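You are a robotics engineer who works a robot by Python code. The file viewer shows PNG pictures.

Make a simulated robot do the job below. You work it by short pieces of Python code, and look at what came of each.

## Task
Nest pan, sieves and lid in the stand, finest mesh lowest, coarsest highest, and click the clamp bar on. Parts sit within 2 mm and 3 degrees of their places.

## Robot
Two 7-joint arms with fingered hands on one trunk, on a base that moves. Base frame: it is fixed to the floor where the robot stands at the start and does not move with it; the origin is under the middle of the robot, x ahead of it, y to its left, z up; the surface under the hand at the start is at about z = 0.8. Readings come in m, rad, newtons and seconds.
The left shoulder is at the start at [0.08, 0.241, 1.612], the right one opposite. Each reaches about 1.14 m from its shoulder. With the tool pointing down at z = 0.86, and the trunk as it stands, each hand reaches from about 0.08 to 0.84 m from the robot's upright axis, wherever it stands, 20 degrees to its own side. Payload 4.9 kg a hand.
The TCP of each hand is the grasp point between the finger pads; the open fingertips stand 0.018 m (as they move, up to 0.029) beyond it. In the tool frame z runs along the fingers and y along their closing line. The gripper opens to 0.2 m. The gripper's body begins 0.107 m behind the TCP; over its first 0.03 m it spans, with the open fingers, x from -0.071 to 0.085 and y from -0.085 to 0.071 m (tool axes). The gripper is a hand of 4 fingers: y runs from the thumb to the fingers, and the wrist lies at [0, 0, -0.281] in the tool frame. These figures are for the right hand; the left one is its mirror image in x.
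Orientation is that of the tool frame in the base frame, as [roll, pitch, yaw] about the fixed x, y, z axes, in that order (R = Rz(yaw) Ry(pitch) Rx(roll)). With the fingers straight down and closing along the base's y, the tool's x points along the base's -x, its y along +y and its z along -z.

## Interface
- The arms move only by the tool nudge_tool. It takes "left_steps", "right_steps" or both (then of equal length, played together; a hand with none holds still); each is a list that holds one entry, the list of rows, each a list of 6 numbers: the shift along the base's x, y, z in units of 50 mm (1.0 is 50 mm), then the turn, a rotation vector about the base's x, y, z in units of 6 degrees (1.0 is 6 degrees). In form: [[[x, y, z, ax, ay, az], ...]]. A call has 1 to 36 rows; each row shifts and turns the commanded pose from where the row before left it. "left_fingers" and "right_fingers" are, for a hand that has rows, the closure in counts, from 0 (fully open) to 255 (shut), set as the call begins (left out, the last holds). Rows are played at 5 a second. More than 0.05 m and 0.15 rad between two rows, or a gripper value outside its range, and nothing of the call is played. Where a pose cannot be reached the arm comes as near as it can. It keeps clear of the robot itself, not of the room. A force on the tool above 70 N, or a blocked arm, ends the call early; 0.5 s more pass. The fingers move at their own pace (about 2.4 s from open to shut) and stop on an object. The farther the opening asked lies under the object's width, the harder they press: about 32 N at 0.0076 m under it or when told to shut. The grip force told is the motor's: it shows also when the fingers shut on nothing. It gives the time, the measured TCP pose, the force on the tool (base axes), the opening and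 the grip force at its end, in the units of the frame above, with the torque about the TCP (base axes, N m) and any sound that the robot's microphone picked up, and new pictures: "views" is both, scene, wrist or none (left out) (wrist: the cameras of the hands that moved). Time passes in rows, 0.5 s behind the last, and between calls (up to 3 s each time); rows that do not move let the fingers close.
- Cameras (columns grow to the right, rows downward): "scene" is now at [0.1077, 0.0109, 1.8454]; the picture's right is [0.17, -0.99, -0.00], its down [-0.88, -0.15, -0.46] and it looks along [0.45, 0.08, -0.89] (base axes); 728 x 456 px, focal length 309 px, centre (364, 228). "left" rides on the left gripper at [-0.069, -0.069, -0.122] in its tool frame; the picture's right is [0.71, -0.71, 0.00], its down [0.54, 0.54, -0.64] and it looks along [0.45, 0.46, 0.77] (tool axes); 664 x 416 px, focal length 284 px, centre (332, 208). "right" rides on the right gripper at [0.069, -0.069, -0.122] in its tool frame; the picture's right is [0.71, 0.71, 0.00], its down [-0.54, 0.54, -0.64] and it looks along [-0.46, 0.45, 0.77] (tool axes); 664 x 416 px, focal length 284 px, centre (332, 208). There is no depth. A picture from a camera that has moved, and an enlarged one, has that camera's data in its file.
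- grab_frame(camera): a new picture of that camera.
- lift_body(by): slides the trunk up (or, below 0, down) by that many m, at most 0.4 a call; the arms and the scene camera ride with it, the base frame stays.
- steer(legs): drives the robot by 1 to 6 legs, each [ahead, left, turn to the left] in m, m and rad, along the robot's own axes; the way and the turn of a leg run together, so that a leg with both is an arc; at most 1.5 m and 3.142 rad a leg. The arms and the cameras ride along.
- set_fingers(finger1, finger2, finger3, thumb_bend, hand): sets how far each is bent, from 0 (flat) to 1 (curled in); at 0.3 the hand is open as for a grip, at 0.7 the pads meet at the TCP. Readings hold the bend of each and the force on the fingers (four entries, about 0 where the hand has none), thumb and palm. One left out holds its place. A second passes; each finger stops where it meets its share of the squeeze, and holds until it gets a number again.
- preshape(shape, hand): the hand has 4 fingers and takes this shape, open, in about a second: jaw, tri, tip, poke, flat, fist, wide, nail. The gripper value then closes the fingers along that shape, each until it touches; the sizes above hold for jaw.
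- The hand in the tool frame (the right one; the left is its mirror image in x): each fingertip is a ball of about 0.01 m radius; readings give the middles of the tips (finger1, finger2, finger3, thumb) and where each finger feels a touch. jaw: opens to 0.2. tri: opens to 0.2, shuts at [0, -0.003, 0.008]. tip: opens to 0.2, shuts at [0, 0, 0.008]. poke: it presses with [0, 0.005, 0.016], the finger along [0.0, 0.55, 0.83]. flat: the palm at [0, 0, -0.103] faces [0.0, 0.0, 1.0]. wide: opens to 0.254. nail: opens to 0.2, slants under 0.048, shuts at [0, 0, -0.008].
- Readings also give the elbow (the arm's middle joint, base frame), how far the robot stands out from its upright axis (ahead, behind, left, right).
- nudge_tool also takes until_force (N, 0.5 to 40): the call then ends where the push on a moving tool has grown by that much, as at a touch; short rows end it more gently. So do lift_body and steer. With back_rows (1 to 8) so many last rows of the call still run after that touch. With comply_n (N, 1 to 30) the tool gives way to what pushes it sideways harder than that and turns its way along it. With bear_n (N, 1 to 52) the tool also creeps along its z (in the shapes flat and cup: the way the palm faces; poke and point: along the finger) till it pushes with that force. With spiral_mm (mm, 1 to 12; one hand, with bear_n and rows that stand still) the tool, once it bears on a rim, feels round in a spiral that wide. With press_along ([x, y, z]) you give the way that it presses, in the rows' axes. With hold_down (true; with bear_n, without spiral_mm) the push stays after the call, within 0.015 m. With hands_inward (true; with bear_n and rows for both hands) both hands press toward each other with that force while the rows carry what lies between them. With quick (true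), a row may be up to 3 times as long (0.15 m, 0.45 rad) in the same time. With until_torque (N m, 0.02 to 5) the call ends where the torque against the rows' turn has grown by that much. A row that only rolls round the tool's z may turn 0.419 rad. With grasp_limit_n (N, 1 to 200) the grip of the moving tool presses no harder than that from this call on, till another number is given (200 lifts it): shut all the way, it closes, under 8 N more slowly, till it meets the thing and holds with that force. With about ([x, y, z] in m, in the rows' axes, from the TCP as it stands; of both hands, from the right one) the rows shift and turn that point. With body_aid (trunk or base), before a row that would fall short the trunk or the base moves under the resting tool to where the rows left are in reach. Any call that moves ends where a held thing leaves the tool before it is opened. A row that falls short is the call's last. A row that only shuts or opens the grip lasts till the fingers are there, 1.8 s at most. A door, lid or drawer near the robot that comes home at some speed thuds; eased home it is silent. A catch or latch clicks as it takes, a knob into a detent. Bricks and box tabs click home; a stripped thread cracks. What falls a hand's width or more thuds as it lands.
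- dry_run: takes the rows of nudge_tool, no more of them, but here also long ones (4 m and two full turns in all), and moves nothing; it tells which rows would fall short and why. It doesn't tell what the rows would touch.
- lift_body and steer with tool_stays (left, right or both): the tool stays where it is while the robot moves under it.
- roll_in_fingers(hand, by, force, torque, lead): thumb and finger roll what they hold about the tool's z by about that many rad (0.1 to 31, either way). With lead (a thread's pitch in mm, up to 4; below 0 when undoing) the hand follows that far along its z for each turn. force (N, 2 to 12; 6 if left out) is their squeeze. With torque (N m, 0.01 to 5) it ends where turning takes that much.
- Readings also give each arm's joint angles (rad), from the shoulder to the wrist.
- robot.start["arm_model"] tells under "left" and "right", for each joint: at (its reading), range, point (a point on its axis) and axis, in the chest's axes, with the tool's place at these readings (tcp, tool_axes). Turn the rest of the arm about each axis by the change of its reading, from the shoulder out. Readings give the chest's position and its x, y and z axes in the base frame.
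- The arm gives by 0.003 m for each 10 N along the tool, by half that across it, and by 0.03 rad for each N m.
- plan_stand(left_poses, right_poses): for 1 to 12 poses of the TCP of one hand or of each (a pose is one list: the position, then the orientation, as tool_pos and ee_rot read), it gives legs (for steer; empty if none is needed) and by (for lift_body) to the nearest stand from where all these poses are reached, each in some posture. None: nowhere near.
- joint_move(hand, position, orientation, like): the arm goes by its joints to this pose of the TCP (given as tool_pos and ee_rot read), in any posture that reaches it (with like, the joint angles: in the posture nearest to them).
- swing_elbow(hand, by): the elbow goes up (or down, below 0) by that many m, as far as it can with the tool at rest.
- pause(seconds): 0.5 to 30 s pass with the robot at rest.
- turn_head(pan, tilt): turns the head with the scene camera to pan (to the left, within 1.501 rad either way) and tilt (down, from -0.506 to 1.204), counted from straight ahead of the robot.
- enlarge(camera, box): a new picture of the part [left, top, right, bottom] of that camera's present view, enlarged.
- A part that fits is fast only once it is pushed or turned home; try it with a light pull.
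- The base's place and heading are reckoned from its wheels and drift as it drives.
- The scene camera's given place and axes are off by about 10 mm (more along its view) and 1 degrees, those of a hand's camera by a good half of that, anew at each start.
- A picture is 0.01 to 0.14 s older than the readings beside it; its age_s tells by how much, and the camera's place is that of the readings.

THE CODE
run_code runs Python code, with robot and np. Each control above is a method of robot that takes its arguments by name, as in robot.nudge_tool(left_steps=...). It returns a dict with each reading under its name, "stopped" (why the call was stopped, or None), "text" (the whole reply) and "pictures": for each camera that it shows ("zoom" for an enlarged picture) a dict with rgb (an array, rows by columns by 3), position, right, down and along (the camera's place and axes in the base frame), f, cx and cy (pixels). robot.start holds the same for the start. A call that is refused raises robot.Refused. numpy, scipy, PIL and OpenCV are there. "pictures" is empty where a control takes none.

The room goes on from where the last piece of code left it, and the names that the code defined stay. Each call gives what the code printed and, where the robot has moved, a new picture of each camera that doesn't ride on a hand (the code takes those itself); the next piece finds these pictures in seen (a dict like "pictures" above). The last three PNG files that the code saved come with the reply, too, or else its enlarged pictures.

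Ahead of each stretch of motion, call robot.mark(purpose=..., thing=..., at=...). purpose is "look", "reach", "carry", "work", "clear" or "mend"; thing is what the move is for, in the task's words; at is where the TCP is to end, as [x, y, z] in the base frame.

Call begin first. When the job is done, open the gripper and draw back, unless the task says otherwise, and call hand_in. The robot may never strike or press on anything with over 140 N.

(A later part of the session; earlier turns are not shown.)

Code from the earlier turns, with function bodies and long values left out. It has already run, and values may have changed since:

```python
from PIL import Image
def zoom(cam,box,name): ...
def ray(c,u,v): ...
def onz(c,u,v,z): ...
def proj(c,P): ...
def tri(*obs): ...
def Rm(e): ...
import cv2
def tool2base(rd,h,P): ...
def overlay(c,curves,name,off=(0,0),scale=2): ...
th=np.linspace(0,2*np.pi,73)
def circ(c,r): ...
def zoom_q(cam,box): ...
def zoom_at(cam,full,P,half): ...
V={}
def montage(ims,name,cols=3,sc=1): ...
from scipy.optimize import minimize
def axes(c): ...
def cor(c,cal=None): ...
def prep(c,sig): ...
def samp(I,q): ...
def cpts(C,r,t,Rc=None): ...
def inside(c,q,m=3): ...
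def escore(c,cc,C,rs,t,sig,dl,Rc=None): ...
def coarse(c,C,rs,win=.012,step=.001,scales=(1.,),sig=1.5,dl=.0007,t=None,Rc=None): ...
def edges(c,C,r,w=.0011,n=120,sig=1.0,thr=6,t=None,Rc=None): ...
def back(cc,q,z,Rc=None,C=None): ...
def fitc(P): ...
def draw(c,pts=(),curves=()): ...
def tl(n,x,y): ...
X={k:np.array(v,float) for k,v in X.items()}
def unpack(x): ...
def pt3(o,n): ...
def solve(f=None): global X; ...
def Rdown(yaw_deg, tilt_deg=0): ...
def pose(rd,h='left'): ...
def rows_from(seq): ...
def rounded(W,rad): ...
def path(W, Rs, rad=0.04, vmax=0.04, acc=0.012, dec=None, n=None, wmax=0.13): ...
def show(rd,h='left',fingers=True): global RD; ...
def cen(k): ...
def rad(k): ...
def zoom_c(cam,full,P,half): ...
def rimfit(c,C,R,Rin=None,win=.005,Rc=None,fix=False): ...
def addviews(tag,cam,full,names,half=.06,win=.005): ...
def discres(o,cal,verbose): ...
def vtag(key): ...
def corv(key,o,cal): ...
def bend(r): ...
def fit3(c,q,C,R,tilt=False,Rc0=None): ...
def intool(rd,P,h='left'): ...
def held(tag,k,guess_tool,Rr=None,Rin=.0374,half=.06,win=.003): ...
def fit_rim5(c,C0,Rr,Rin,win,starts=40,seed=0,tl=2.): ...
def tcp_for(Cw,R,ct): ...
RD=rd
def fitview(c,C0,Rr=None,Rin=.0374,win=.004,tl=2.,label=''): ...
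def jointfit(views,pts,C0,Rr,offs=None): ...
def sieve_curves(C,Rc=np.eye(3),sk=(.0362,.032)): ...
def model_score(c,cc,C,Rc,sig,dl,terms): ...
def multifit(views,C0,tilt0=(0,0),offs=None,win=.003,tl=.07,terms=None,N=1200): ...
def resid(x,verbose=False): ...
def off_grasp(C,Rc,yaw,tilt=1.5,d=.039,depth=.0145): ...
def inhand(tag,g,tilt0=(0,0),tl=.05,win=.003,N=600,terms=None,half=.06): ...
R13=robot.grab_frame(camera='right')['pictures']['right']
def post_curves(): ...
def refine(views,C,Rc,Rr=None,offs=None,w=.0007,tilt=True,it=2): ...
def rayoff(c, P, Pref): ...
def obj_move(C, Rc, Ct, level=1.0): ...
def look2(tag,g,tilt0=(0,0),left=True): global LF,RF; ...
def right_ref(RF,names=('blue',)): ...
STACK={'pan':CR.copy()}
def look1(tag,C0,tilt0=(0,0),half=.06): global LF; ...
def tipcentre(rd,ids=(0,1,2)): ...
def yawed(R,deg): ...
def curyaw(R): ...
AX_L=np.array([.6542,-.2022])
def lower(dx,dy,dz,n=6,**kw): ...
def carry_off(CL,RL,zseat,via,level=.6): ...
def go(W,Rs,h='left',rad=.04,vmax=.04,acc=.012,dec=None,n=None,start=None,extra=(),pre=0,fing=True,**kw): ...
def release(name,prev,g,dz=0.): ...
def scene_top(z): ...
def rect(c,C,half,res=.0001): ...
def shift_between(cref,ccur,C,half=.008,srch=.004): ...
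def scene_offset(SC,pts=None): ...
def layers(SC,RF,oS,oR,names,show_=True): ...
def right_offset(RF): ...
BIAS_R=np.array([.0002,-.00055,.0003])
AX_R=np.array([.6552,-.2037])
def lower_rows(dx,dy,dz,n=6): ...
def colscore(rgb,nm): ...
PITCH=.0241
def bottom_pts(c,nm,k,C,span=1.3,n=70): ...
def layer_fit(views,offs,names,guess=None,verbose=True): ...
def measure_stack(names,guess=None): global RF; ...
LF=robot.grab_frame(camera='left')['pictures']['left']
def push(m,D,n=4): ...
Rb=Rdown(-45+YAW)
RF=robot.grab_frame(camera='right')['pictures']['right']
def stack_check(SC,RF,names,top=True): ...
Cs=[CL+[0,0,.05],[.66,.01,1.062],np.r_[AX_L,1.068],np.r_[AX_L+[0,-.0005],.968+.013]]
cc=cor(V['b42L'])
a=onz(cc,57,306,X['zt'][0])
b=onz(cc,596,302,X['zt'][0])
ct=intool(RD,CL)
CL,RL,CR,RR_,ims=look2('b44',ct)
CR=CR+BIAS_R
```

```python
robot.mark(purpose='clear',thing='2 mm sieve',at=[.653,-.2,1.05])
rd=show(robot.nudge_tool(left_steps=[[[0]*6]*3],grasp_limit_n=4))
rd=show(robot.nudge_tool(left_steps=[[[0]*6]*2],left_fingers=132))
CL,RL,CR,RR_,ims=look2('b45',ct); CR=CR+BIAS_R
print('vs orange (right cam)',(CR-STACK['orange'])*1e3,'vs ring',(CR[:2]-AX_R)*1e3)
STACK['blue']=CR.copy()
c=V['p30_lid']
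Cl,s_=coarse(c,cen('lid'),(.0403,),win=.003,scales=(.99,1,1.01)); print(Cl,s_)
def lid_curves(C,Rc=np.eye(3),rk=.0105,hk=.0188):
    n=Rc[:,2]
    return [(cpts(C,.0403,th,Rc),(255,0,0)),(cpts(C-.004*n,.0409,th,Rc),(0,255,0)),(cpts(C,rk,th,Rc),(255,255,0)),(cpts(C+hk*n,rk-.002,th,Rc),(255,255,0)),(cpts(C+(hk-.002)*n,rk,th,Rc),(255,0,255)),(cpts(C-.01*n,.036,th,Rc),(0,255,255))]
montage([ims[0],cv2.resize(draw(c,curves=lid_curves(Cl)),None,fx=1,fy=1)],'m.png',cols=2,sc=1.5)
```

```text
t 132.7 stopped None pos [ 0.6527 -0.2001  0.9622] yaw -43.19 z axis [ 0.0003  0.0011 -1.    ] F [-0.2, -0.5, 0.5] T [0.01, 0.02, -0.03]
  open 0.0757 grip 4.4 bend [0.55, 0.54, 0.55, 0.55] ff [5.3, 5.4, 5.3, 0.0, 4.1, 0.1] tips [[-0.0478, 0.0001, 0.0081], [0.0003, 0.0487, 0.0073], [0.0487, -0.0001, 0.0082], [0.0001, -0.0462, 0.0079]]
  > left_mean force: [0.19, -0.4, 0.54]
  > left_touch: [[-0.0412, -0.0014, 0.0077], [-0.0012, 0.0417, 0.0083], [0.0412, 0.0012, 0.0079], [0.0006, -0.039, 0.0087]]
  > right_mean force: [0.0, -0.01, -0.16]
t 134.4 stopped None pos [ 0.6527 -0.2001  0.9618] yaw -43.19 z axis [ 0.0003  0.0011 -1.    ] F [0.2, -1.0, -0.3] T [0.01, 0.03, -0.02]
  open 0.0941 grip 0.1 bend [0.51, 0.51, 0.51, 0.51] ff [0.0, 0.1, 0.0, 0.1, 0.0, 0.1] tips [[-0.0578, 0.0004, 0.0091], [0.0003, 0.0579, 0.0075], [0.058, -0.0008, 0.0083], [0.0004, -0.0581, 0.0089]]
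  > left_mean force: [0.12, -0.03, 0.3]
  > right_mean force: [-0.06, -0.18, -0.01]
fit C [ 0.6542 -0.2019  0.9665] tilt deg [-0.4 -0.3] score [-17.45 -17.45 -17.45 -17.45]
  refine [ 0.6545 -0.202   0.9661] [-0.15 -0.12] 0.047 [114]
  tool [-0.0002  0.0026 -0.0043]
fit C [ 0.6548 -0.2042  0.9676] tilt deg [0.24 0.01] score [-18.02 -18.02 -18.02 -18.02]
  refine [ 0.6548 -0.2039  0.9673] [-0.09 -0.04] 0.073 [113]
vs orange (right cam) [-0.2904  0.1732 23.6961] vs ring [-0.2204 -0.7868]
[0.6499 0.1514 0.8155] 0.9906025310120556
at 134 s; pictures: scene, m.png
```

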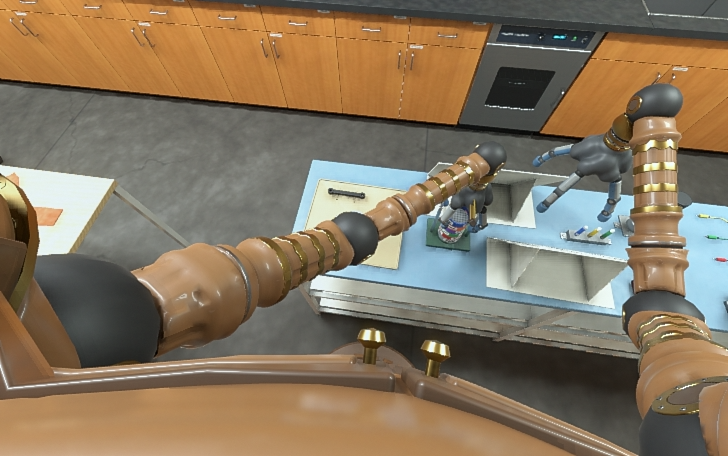

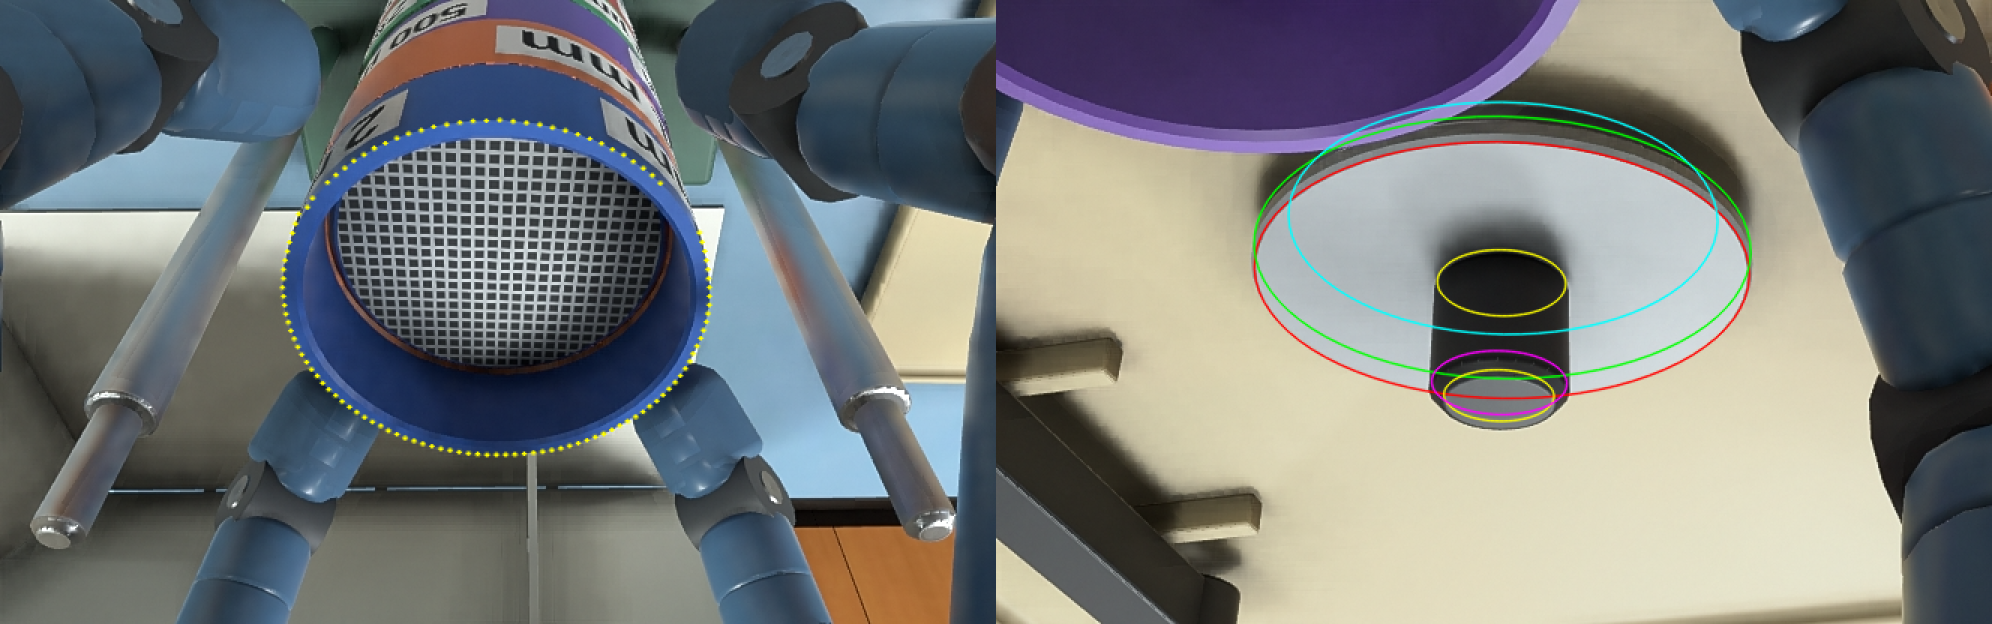

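```python
p0,R0=pose(RD)
rd=go([p0+[0,0,.085]],[R0],vmax=.035,acc=.007,dec=.02,fing=False,grasp_limit_n=16)
ZL=.8147
pg=np.array([.6505,.1512,ZL+.0125+.008])
robot.mark(purpose='reach',thing='lid',at=[float(x) for x in pg])
rd=go([[.65,-.05,1.055],pg+[0,0,.1],pg+[0,0,.003]],[Rb]*3,rad=[.06,.06],vmax=.04,acc=.014,dec=.005,left_fingers=200)
LIDT=[(.0401,0,0,2*np.pi,90,1.),(.009,-.0198,0,2*np.pi,30,.5),(.011,0,-1.3,1.3,20,.4)]
def lid_curves(C,Rc=np.eye(3),rk=.011,hk=.0198):
    n=Rc[:,2]
    return [(cpts(C,.0401,th,Rc),(255,0,0)),(cpts(C,rk,th,Rc),(255,255,0)),(cpts(C+hk*n,rk-.002,th,Rc),(255,255,0))]
LF=robot.grab_frame(camera='left')['pictures']['left']
c=zoom_c('left',LF,np.r_[X['lid'],ZL+.005],.055)
Cl,Rl=multifit([c],np.r_[X['lid'],ZL],terms=LIDT,tl=.01,N=500); print(intool(RD,Cl))
montage([LF['rgb'],draw(c,curves=lid_curves(Cl,Rl))],'m.png',cols=2,sc=1.3)
```

```text
t 136.0 stopped None pos [ 0.6539 -0.1995  1.0472] yaw -43.19 z axis [ 0.0011  0.0003 -1.    ] F [0.1, 0.9, -0.8] T [-0.03, 0.0, 0.02]
  rows 6 err mm [1.2 0.6 0.4]
t 140.0 stopped None pos [0.6493 0.1521 0.8375] yaw -43.19 z axis [ 0.0003  0.0011 -1.    ] F [-1.3, -0.3, -0.5] T [0.01, -0.04, 0.02]
  open 0.0413 grip 0.0 bend [0.61, 0.61, 0.61, 0.62] ff [0.0, 0.0, 0.1, 0.0, 0.0, 0.1] tips [[-0.0302, -0.0006, 0.0076], [-0.0007, 0.0304, 0.0076], [0.0299, 0.0004, 0.0078], [0.0003, -0.0312, 0.0084]]
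  rows 18 err mm [-1.2  0.9 -0.7]
fit C [0.6523 0.1509 0.8143] tilt deg [-0.51  0.34] score [-7.39 -7.38 -7.2  -7.2 ]
[0.0012 0.003  0.0232]
at 140 s; pictures: scene, m.png
```

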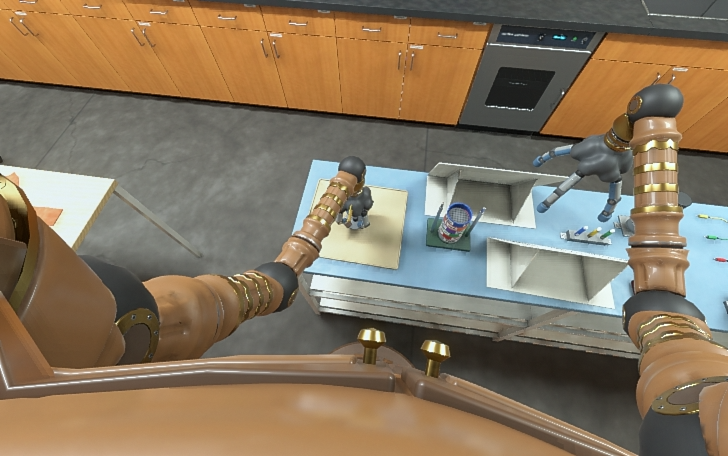

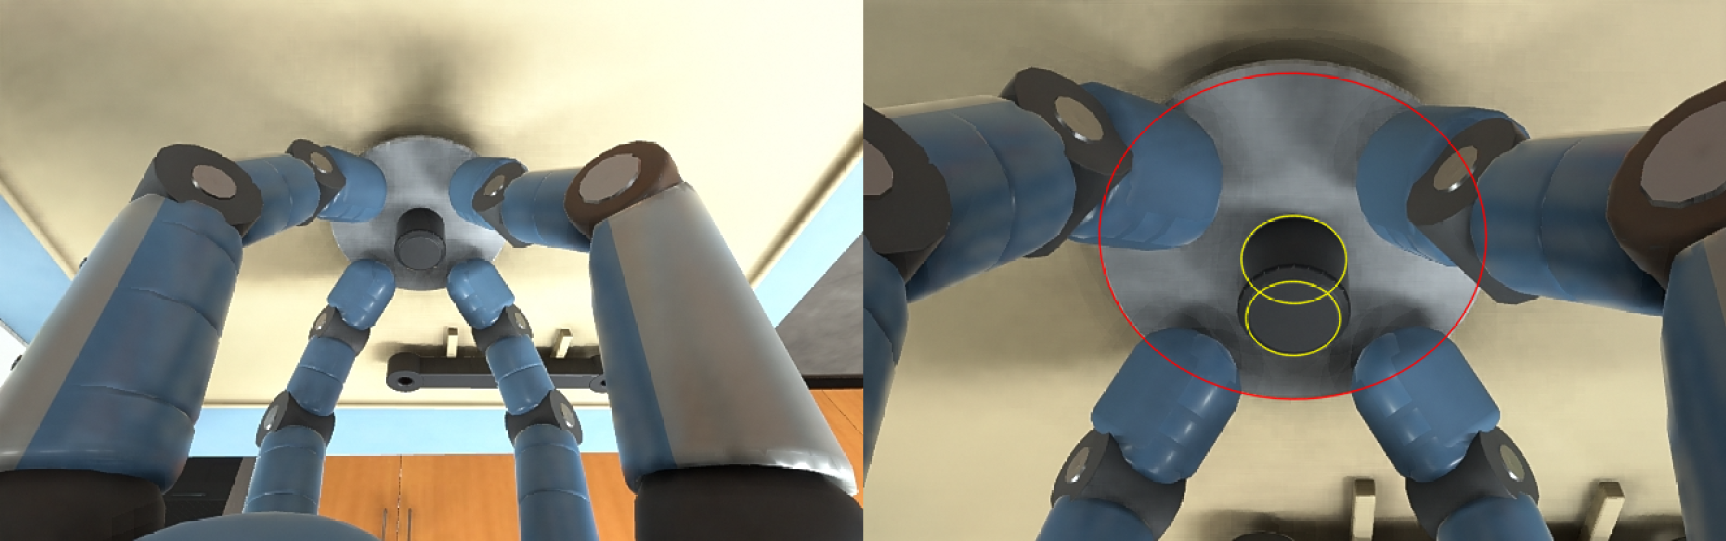

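```python
rd=show(robot.nudge_tool(left_steps=[[[.0013/.05,-.0005/.05,-.0011/.05,0,0,0]]*2]))
if max(rd['left_finger forces'])<1.5:
    rd=show(robot.nudge_tool(left_steps=[[[0]*6]*5],left_fingers=245))
    LF=robot.grab_frame(camera='left')['pictures']['left']
    c=zoom_c('left',LF,np.r_[X['lid'],ZL+.005],.055)
    Cl,Rl=multifit([c],Cl,terms=LIDT,tl=.01,N=500); print(intool(RD,Cl))
    montage([LF['rgb'],draw(c,curves=lid_curves(Cl,Rl))],'m.png',cols=2,sc=1.3)
```

```text
t 140.6 stopped None pos [0.6528 0.1515 0.8368] yaw -43.19 z axis [ 0.0003  0.0011 -1.    ] F [-0.1, -0.8, -0.3] T [-0.04, -0.01, -0.02]
  open 0.0413 grip 0.1 bend [0.61, 0.61, 0.61, 0.62] ff [0.0, 0.0, 0.1, 0.1, 0.0, 0.0] tips [[-0.0302, -0.0006, 0.0076], [-0.0007, 0.0304, 0.0076], [0.0299, 0.0004, 0.0078], [0.0003, -0.0312, 0.0084]]
t 142.1 stopped None pos [0.6528 0.1514 0.8369] yaw -43.19 z axis [ 0.0003  0.0011 -1.    ] F [0.2, 0.2, 0.1] T [0.0, 0.01, 0.01]
  open 0.0141 grip 15.8 bend [0.67, 0.66, 0.67, 0.68] ff [13.4, 18.4, 13.3, 0.1, 18.5, 0.0] tips [[-0.018, 0.0003, 0.0079], [-0.0003, 0.019, 0.009], [0.0176, 0.0, 0.0079], [0.0004, -0.0161, 0.0073]]
  > left_mean force: [-0.11, 0.09, 0.48]
  > left_touch: [[-0.0116, 0.0006, 0.0075], [0.0001, 0.0126, 0.0091], [0.0113, 0.0007, 0.0082], [-0.0001, -0.0106, 0.0094]]
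  > right_mean force: [0.12, 0.22, 0.14]
fit C [0.6492 0.1496 0.819 ] tilt deg [2.86 1.73] score [-5.95 -5.85 -5.74 -5.15]
[-0.0038 -0.0014  0.0179]
at 142 s; pictures: scene, m.png
```

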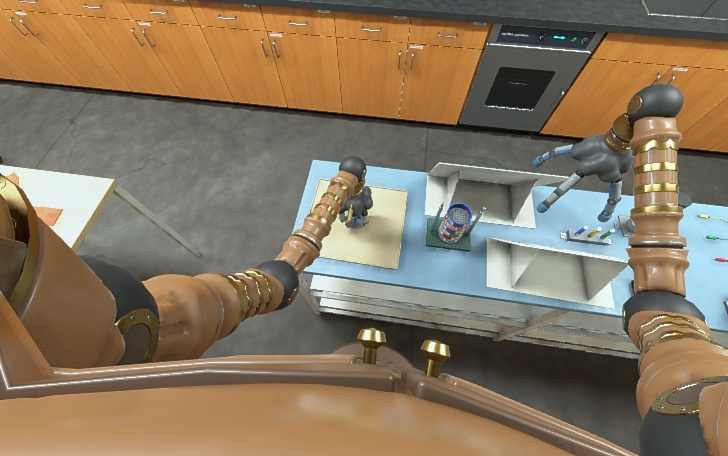

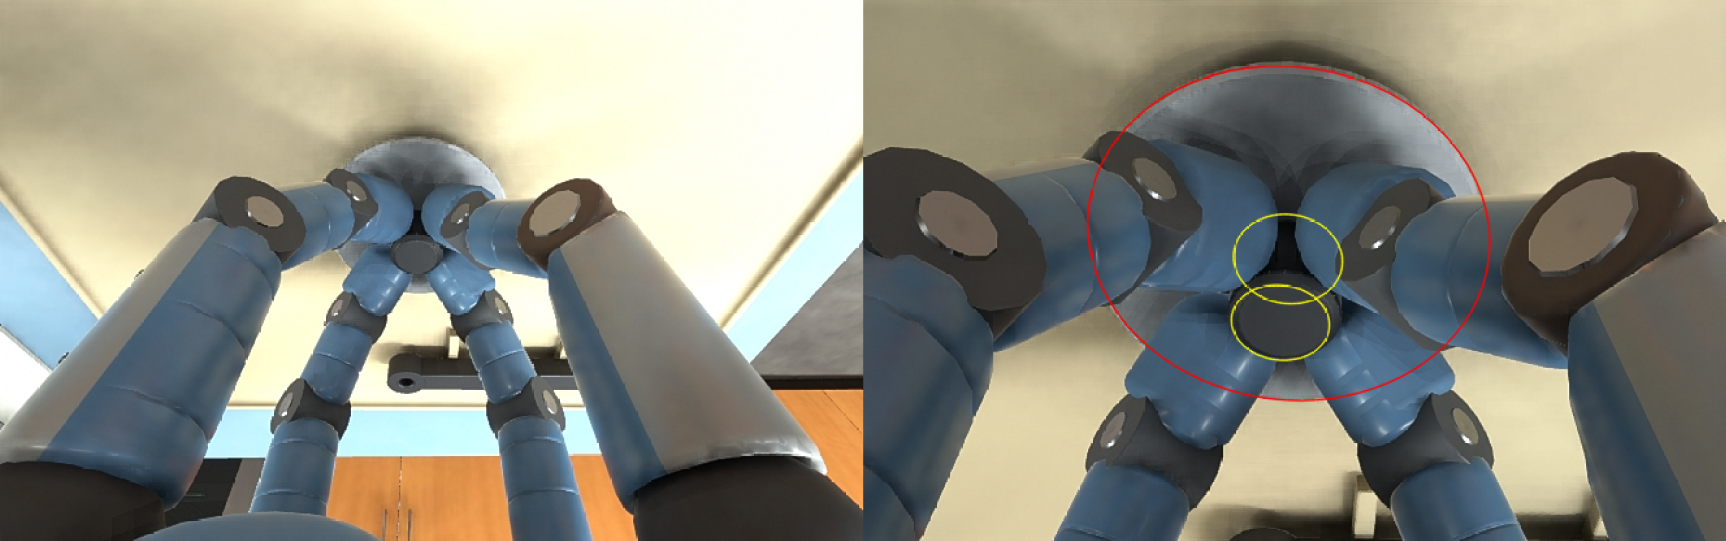

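```python
ct=np.array([-.0002,.0014,.022])
robot.mark(purpose='carry',thing='lid',at=[.654,-.202,.993])
p0,R0=pose(RD)
Cs=[p0+R0@ct+[0,0,.07],[.652,-.04,1.045],np.r_[AX_L,1.047],np.r_[AX_L+[.0005,-.0005],.9708+.014]]
rd=go([tcp_for(c_,Rb,ct) for c_ in Cs],[Rb]*4,rad=[.045,.05,.03],vmax=.036,acc=.007,dec=.004)
LF=robot.grab_frame(camera='left')['pictures']['left']; RF=robot.grab_frame(camera='right')['pictures']['right']
p,R=pose(RD); C0=p+R@ct
cL=zoom_c('left',LF,C0,.06); cR=zoom_c('right',RF,C0+[.0007,-.0014,0],.052)
montage([draw(cL,curves=lid_curves(C0)),draw(cR,curves=lid_curves(C0+[.0007,-.0014,0]))],'m.png',cols=2,sc=1.5)
print(C0)
```

```text
t 146.8 stopped None pos [ 0.6556 -0.2016  1.0057] yaw -43.53 z axis [-0.0025 -0.0018 -1.    ] F [0.4, -0.4, -1.0] T [-0.03, -0.01, 0.01]
  open 0.0141 grip 15.7 bend [0.67, 0.66, 0.67, 0.68] ff [13.6, 18.3, 13.7, 0.1, 17.4, 0.1] tips [[-0.018, 0.0003, 0.0079], [-0.0003, 0.019, 0.009], [0.0176, 0.0, 0.0079], [0.0004, -0.0161, 0.0073]]
  > left_touch: [[-0.011, 0.0021, 0.0075], [0.0005, 0.0136, 0.01], [0.0113, 0.0012, 0.0088], [0.0002, -0.0096, 0.0091]]
  rows 22 err mm [ 1.8 -0.  -1.1]
[ 0.6564 -0.2027  0.9837]
at 147 s; pictures: scene, m.png
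```

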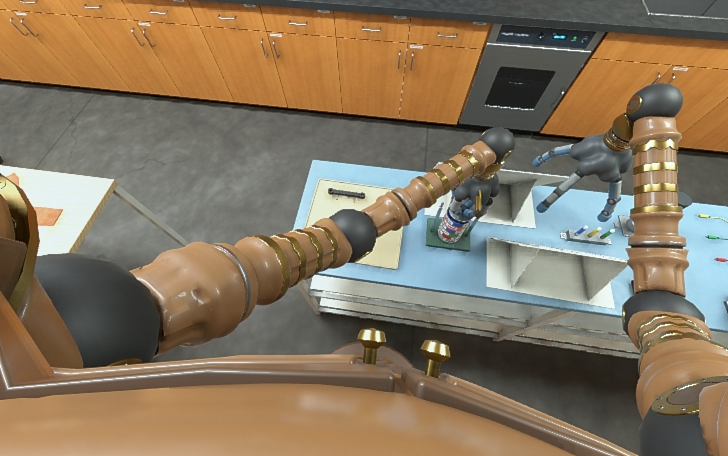

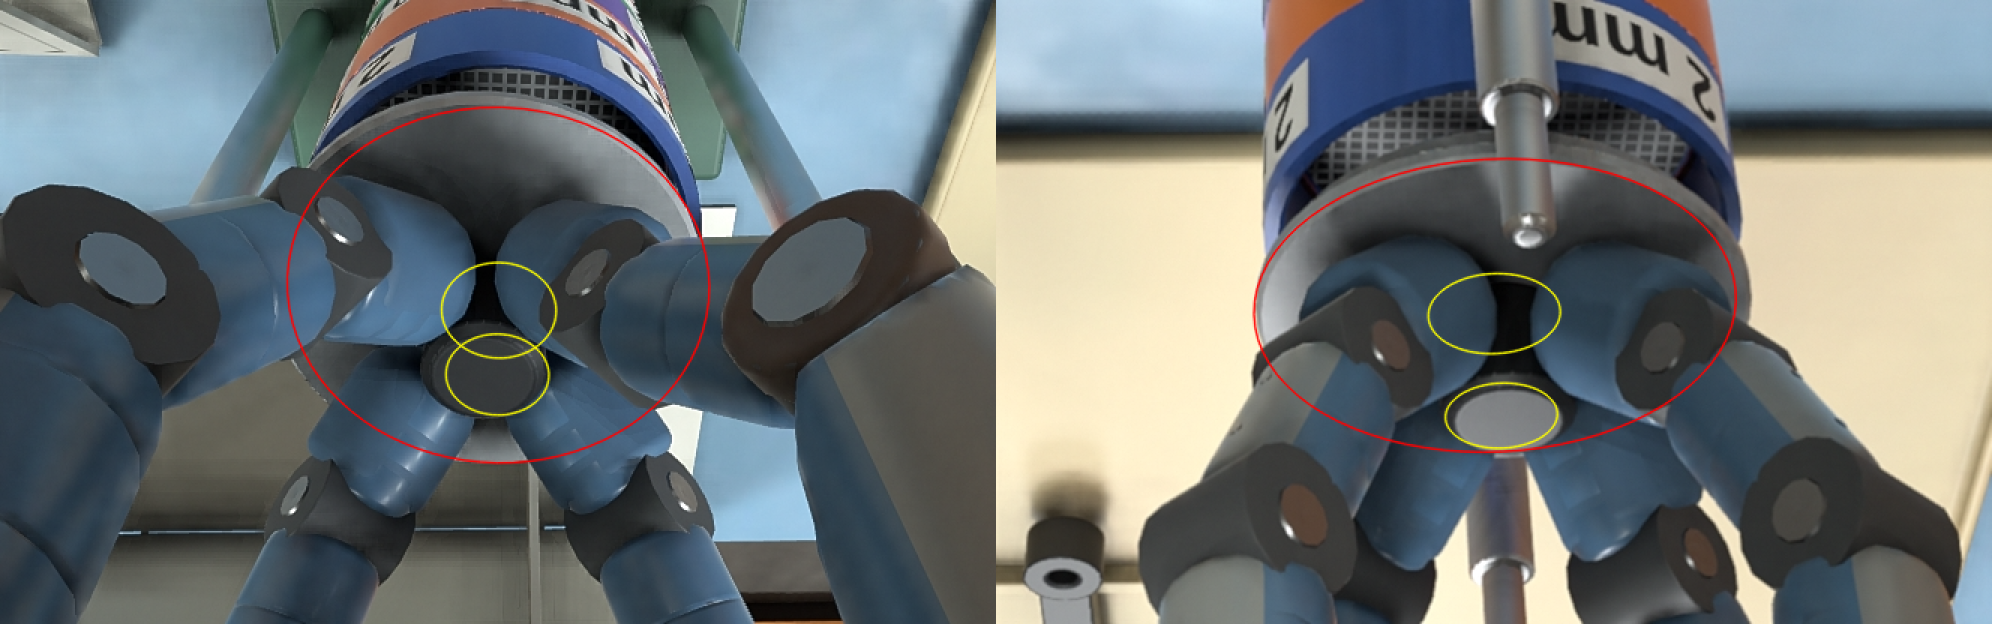

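```python
def arcfit(c,C,r,span=1.25,win=.003,extra=()):
    # horizontal circle at known height, from its near arc
    terms=[(r,0,-span,span,70,1)]+list(extra); cc=cor(c)
    f=lambda p,sg,dl:-model_score(c,cc,C+np.r_[p/1e3,0],np.eye(3),sg,dl,terms)
    g=[(f(np.array([a,b]),1.5,.0005),a,b) for a in np.arange(-win*1e3,win*1e3+.1,.4) for b in np.arange(-win*1e3,win*1e3+.1,.4)]
    _,a,b=min(g); p=minimize(f,[a,b],args=(1.,.0003),method='Nelder-Mead').x
    return C+np.r_[p/1e3,0]
ZB=.8232+6*PITCH
bx=[(.0381,0,-1.2,1.2,50,.7),(.0409,.024,-1.1,1.1,30,.5)]
BL=arcfit(cL,np.r_[AX_L,ZB],.0409,extra=bx); BR=arcfit(cR,np.r_[STACK['blue'][:2],ZB],.0409,extra=bx); print('blue L,R',BL,BR)
LIDT=[(.0401,0,0,2*np.pi,120,1.),(.0409,.003,-1.3,1.3,40,.5),(.009,-.0198,0,2*np.pi,40,.7)]
offs=[np.zeros(3),BR-BL]
Cl,Rl=multifit([cL,cR],C0+[-.001,-.002,0],offs=offs,terms=LIDT,tl=.02,N=700,win=.002)
print('lid - blue',(Cl-BL)*1e3)
montage([draw(cL,curves=lid_curves(Cl,Rl)+[(circ(BL,.0409),(0,255,0))]),draw(cR,curves=lid_curves(Cl+offs[1],Rl)+[(circ(BR,.0409),(0,255,0))])],'m.png',cols=2,sc=1.5)
```

```text
blue L,R [ 0.6533 -0.2024  0.9678] [ 0.6549 -0.2045  0.9678]
fit C [ 0.6543 -0.2053  0.9869] tilt deg [-0.17  1.19] score [-19.91 -19.91 -19.91 -19.91]
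lid - blue [ 1.0253 -2.84   19.1387]
at 147 s; pictures: m.png
```

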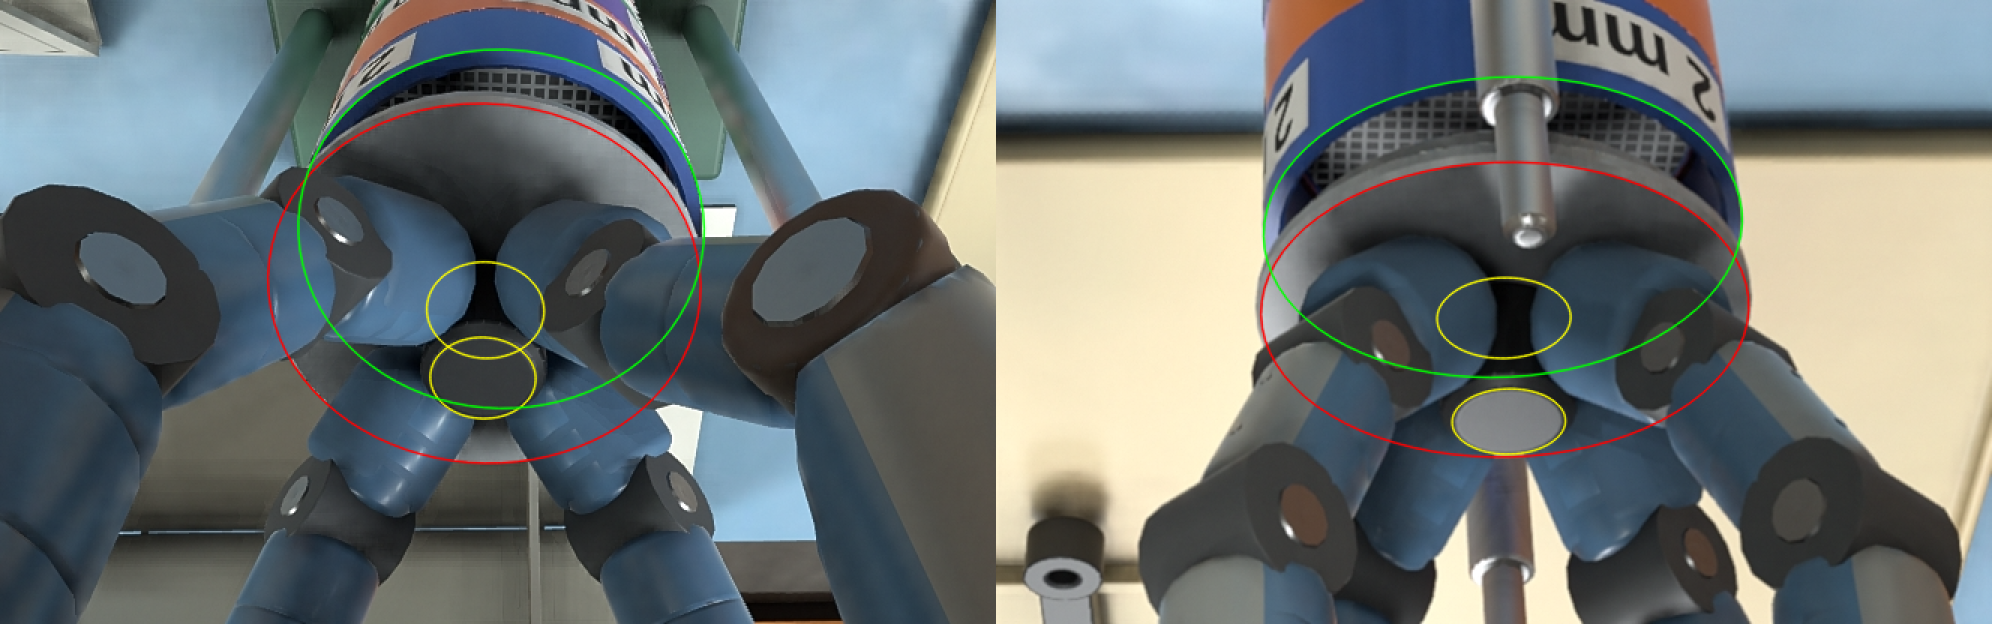

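```python
def lid_look(C0):
    global LF,RF,cL,cR,BL,BR
    LF=robot.grab_frame(camera='left')['pictures']['left']; RF=robot.grab_frame(camera='right')['pictures']['right']
    cL=zoom_c('left',LF,C0,.06); cR=zoom_c('right',RF,C0+[.0012,-.002,-.003],.052)
    bx=[(.0409,.024,-1.1,1.1,40,.8),(.0409,.004,-1.0,1.0,40,.3),(.0409,.020,-1.0,1.0,40,.3)]
    BL=arcfit(cL,np.r_[AX_L,ZB],.0409,extra=bx); BR=arcfit(cR,np.r_[STACK['blue'][:2],ZB],.0409,extra=bx,win=.0015); print('blue L,R',BL,BR)
    offs=[np.zeros(3),BR-BL]
    Cl,Rl=multifit([cL,cR],C0,offs=offs,terms=LIDT,tl=.02,N=700,win=.002)
    print('lid - blue',(Cl-BL)*1e3)
    montage([draw(cL,curves=lid_curves(Cl,Rl)+[(circ(BL,.0409),(0,255,0))]),draw(cR,curves=lid_curves(Cl+offs[1],Rl)+[(circ(BR,.0409),(0,255,0))])],'m.png',cols=2,sc=1.5)
    return Cl,Rl
rd=show(robot.nudge_tool(left_steps=[lower_rows(-.0008,.0033,-.008,n=4)]))
Cl,Rl=lid_look(Cl+[-.0008,.0033,-.008])
```

```text
t 147.9 stopped None pos [ 0.6529 -0.2012  0.9999] yaw -43.53 z axis [-0.0009 -0.0033 -1.    ] F [0.0, 0.0, -0.1] T [0.04, -0.03, 0.03]
  open 0.0141 grip 16.2 bend [0.67, 0.66, 0.67, 0.68] ff [13.5, 18.2, 13.6, 0.0, 17.5, 0.1] tips [[-0.018, 0.0003, 0.0079], [-0.0003, 0.019, 0.009], [0.0176, 0.0, 0.0079], [0.0004, -0.0161, 0.0073]]
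  > left_touch: [[-0.0106, 0.0026, 0.0076], [-0.0004, 0.0135, 0.0089], [0.0122, 0.0012, 0.0084], [-0.0004, -0.0098, 0.0091]]
blue L,R [ 0.6535 -0.2027  0.9678] [ 0.6548 -0.2044  0.9678]
fit C [ 0.6533 -0.2037  0.9801] tilt deg [-0.29  1.25] score [-19.83 -19.83 -19.83 -19.83]
lid - blue [-0.191  -1.0385 12.2709]
at 148 s; pictures: scene, m.png
```

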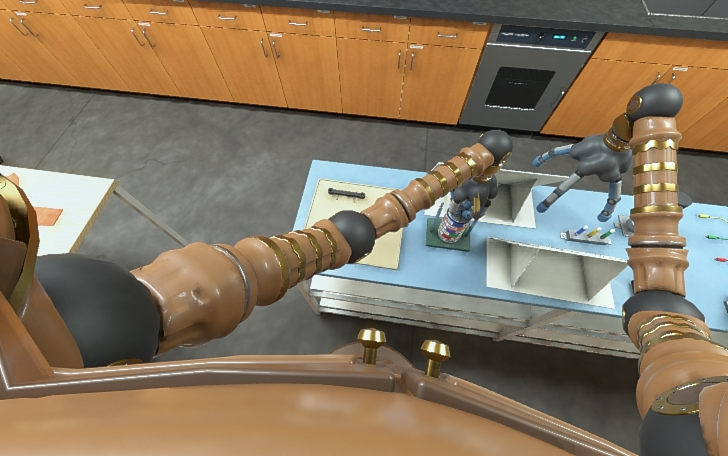

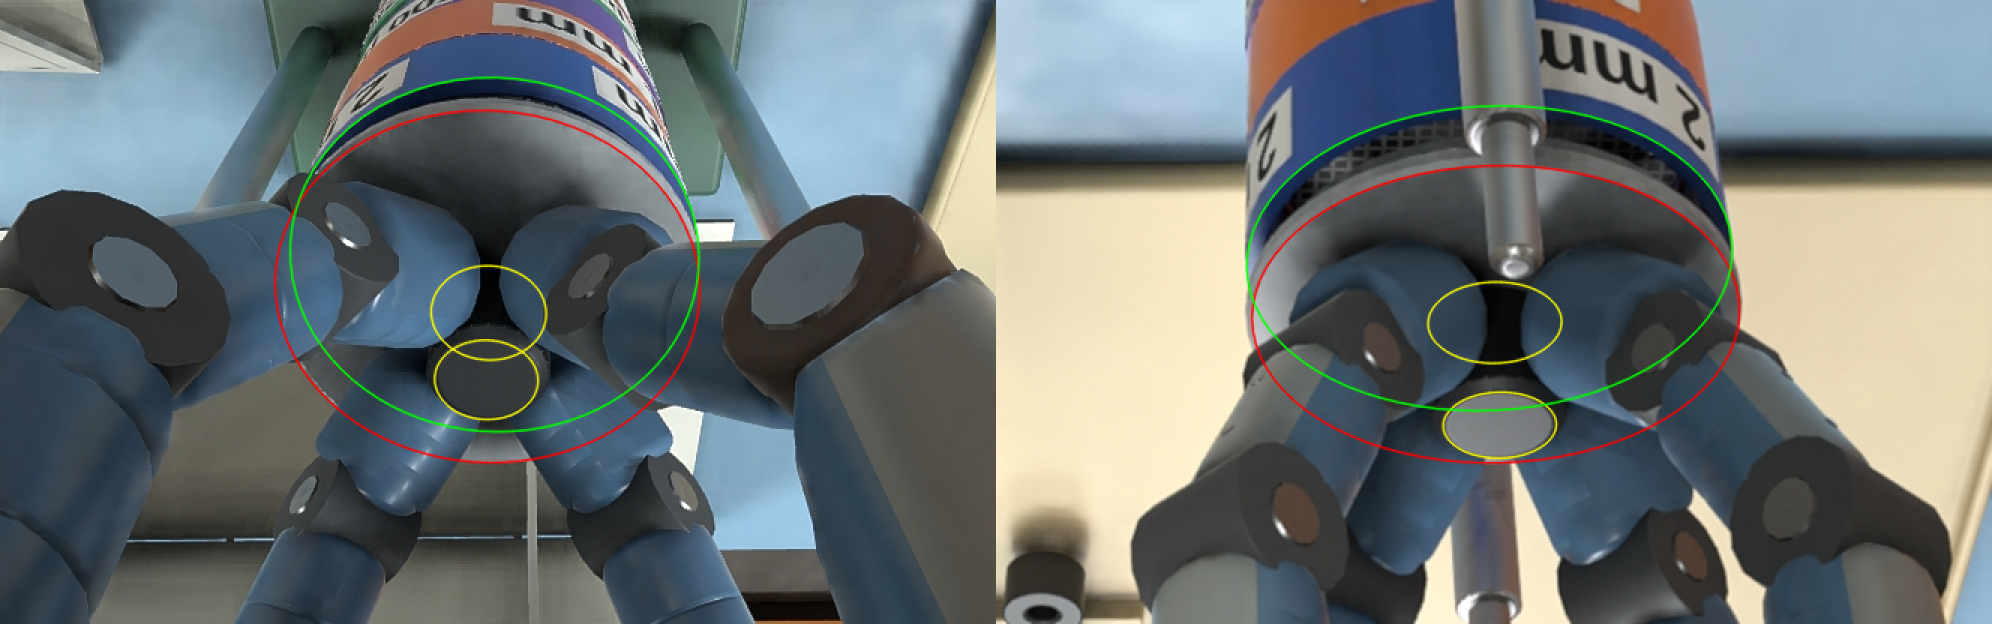

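```python
rows=[[.0003/.05,.0015/.05,-.001/.05,0,0,0],[0,0,-.002/.05,0,0,0]]+[[0,0,-.002/.05,0,0,0]]*2+[[0,0,-.001/.05,0,0,0]]*6
rd=show(robot.nudge_tool(left_steps=[rows],until_force=4))
Cl,Rl=lid_look(np.r_[BL[:2]+[0,.0003],ZB+.0035])
```

```text
t 149.7 stopped stopped in row 7 (left hand): the force on the tool changed by as much as was asked; the commanded pose now lies on the row's line, as far along as the tool got pos [ 0.6538 -0.1973  0.9919] yaw -43.53 z axis [-0.0009 -0.0033 -1.    ] F [0.2, -0.7, 0.2] T [0.02, 0.01, 0.0]
  open 0.0142 grip 16.0 bend [0.67, 0.66, 0.67, 0.68] ff [13.8, 19.2, 14.0, 0.0, 17.7, 0.0] tips [[-0.018, 0.0003, 0.0079], [-0.0001, 0.0194, 0.0081], [0.0176, 0.0, 0.0079], [0.0004, -0.0161, 0.0073]]
  > left_touch: [[-0.0111, 0.0005, 0.0076], [-0.0005, 0.0128, 0.0089], [0.0111, 0.0007, 0.0083], [0.0, -0.0101, 0.0092]]
blue L,R [ 0.6535 -0.2009  0.9678] [ 0.6555 -0.2043  0.9678]
fit C [ 0.6537 -0.1998  0.9718] tilt deg [0.03 0.39] score [-18.14 -18.14 -18.14 -18.13]
lid - blue [0.1875 1.0853 4.0144]
at 150 s; pictures: scene, m.png
```

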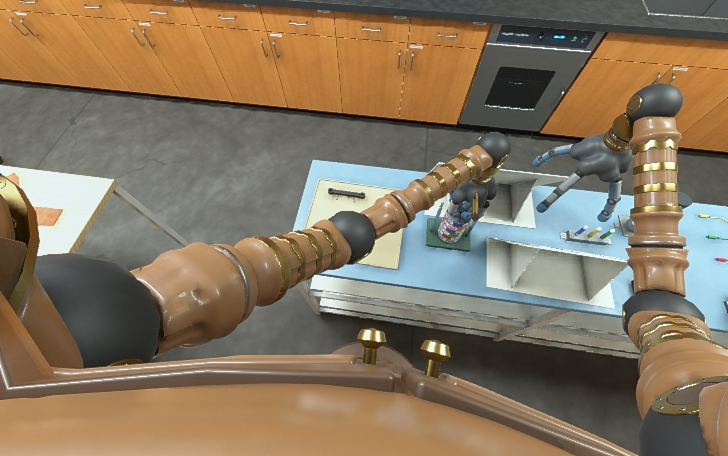

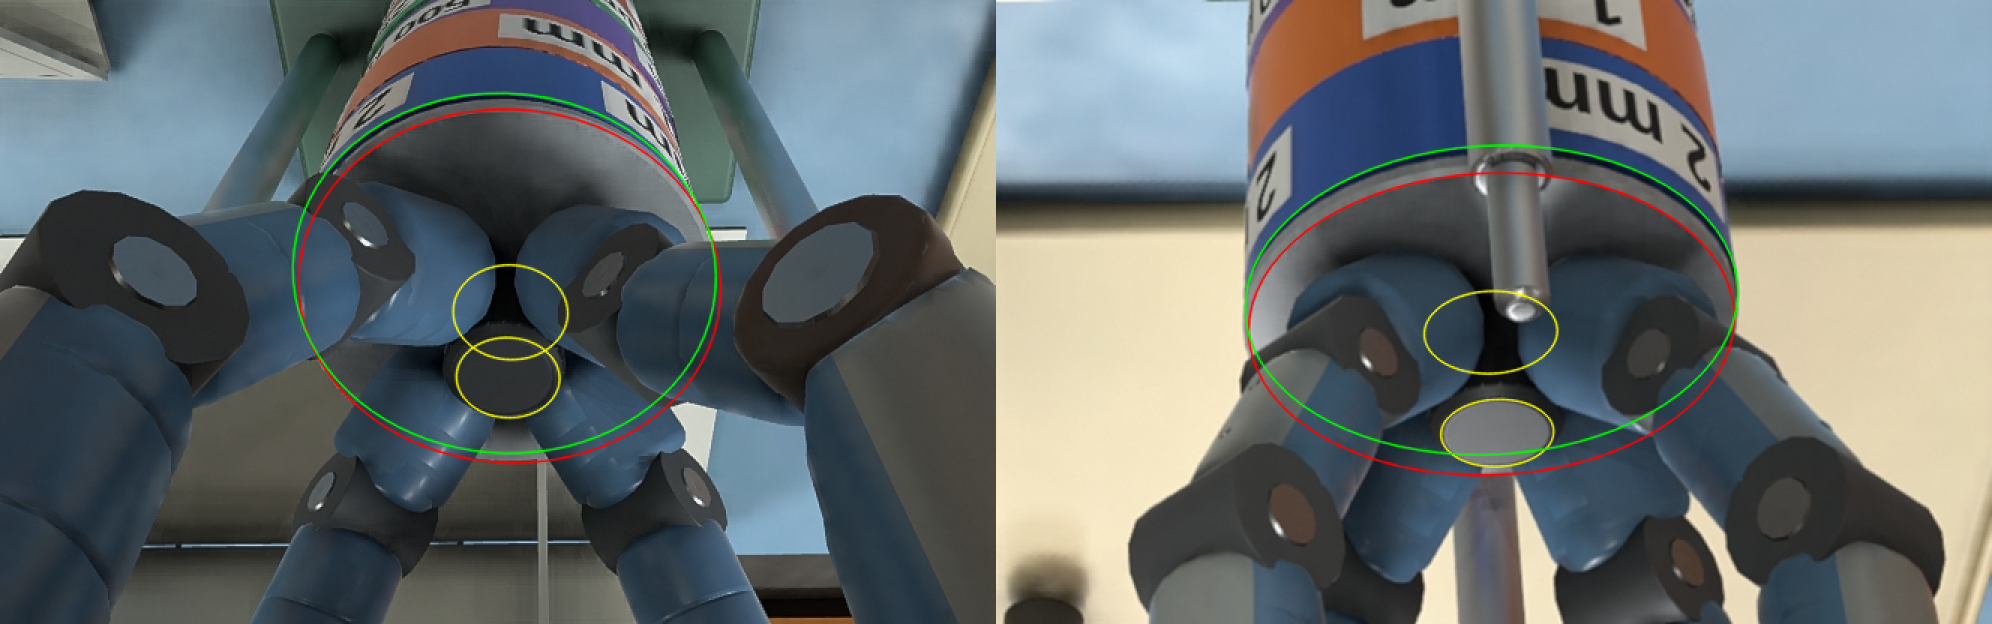

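```python
robot.mark(purpose='clear',thing='lid',at=[.654,-.2,1.05])
rd=show(robot.nudge_tool(left_steps=[[[0]*6]*3],grasp_limit_n=4))
rd=show(robot.nudge_tool(left_steps=[[[0]*6]*2],left_fingers=200))
Cl,Rl=lid_look(Cl)
SC=robot.grab_frame(camera='scene')['pictures']['scene']
BC=np.r_[(X['hL']+X['hR'])/2,X['zb']]
V['s1_bar']=zoom_c('scene',SC,BC,.055)
u=np.r_[X['hL']-X['hR'],0];u/=np.linalg.norm(u)
def bar_curves(C,R,L=.0641,rb=.011,hb=.015,w=.007,hm=.012,rh=.0042,rc=.0055):
    # C: centre of the top face, R columns: across, along, up
    cur=[]
    for s in(-1,1):
        c_=C+s*L*R[:,1]
        cur+=[(cpts(c_,rb,th,R),(255,0,0)),(cpts(c_,rc,th,R),(255,255,0)),(cpts(c_-hb*R[:,2],rb,th,R),(0,255,0))]
        cur+=[(np.array([C+s*w*R[:,0]+t*R[:,1] for t in(-.055,.055)]),(255,0,0)),(np.array([C+s*w*R[:,0]+t*R[:,1]-hm*R[:,2] for t in(-.055,.055)]),(0,255,255))]
    return cur
RB=np.c_[np.cross(u,[0,0,1]),u,[0,0,1]]
a=V['s1_bar']=zoom_c('scene',SC,BC,.08)
Image.fromarray(cv2.resize(np.vstack([a['rgb'][130:330],draw(a,curves=bar_curves(BC,RB))[130:330]]),None,fx=2.5,fy=2.5,interpolation=cv2.INTER_CUBIC)).save('bar1.png')
Image.fromarray(cv2.resize(draw(V['r0_bar'],curves=bar_curves(BC,RB)),None,fx=2.2,fy=2.2,interpolation=cv2.INTER_CUBIC)).save('bar2.png')
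```

```text
t 150.8 stopped None pos [ 0.6537 -0.1968  0.9923] yaw -43.53 z axis [-0.0009 -0.0033 -1.    ] F [0.5, -0.4, 2.6] T [0.02, 0.01, 0.01]
  open 0.0132 grip 4.3 bend [0.66, 0.66, 0.67, 0.68] ff [4.6, 8.3, 5.4, 0.0, 9.1, 0.1] tips [[-0.019, 0.0016, 0.0087], [0.0003, 0.0197, 0.0092], [0.0176, 0.0, 0.0079], [0.0006, -0.0159, 0.009]]
  > left_mean force: [0.15, 0.06, 1.13]
  > left_touch: [[-0.0107, 0.0018, 0.0074], [-0.0005, 0.0128, 0.0095], [0.0107, 0.0002, 0.0083], [0.0005, -0.0116, 0.0118]]
  > right_mean force: [0.04, -0.14, -0.04]
t 152.5 stopped None pos [ 0.6537 -0.1969  0.9917] yaw -43.53 z axis [-0.0009 -0.0033 -1.    ] F [0.4, -0.1, -0.6] T [-0.03, -0.01, -0.01]
  open 0.0438 grip 0.1 bend [0.61, 0.61, 0.61, 0.61] ff [0.4, 0.0, 0.0, 0.1, 0.0, 0.0] tips [[-0.0319, -0.0008, 0.0079], [0.0002, 0.0319, 0.0078], [0.0321, 0.0005, 0.008], [0.0, -0.0322, 0.0085]]
  > left_mean force: [0.28, 0.07, 1.24]
  > left_touch: [[-0.0301, -0.0018, 0.0203], -, -, -]
  > right_mean force: [0.08, 0.16, -0.06]
blue L,R [ 0.6532 -0.2005  0.9678] [ 0.6552 -0.2045  0.9678]
fit C [ 0.6526 -0.2002  0.9724] tilt deg [-0.54  1.51] score [-16.71 -16.71 -16.71 -16.71]
lid - blue [-0.6316  0.2836  4.5606]
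at 153 s; pictures: scene, m.png, bar1.png, bar2.png
```

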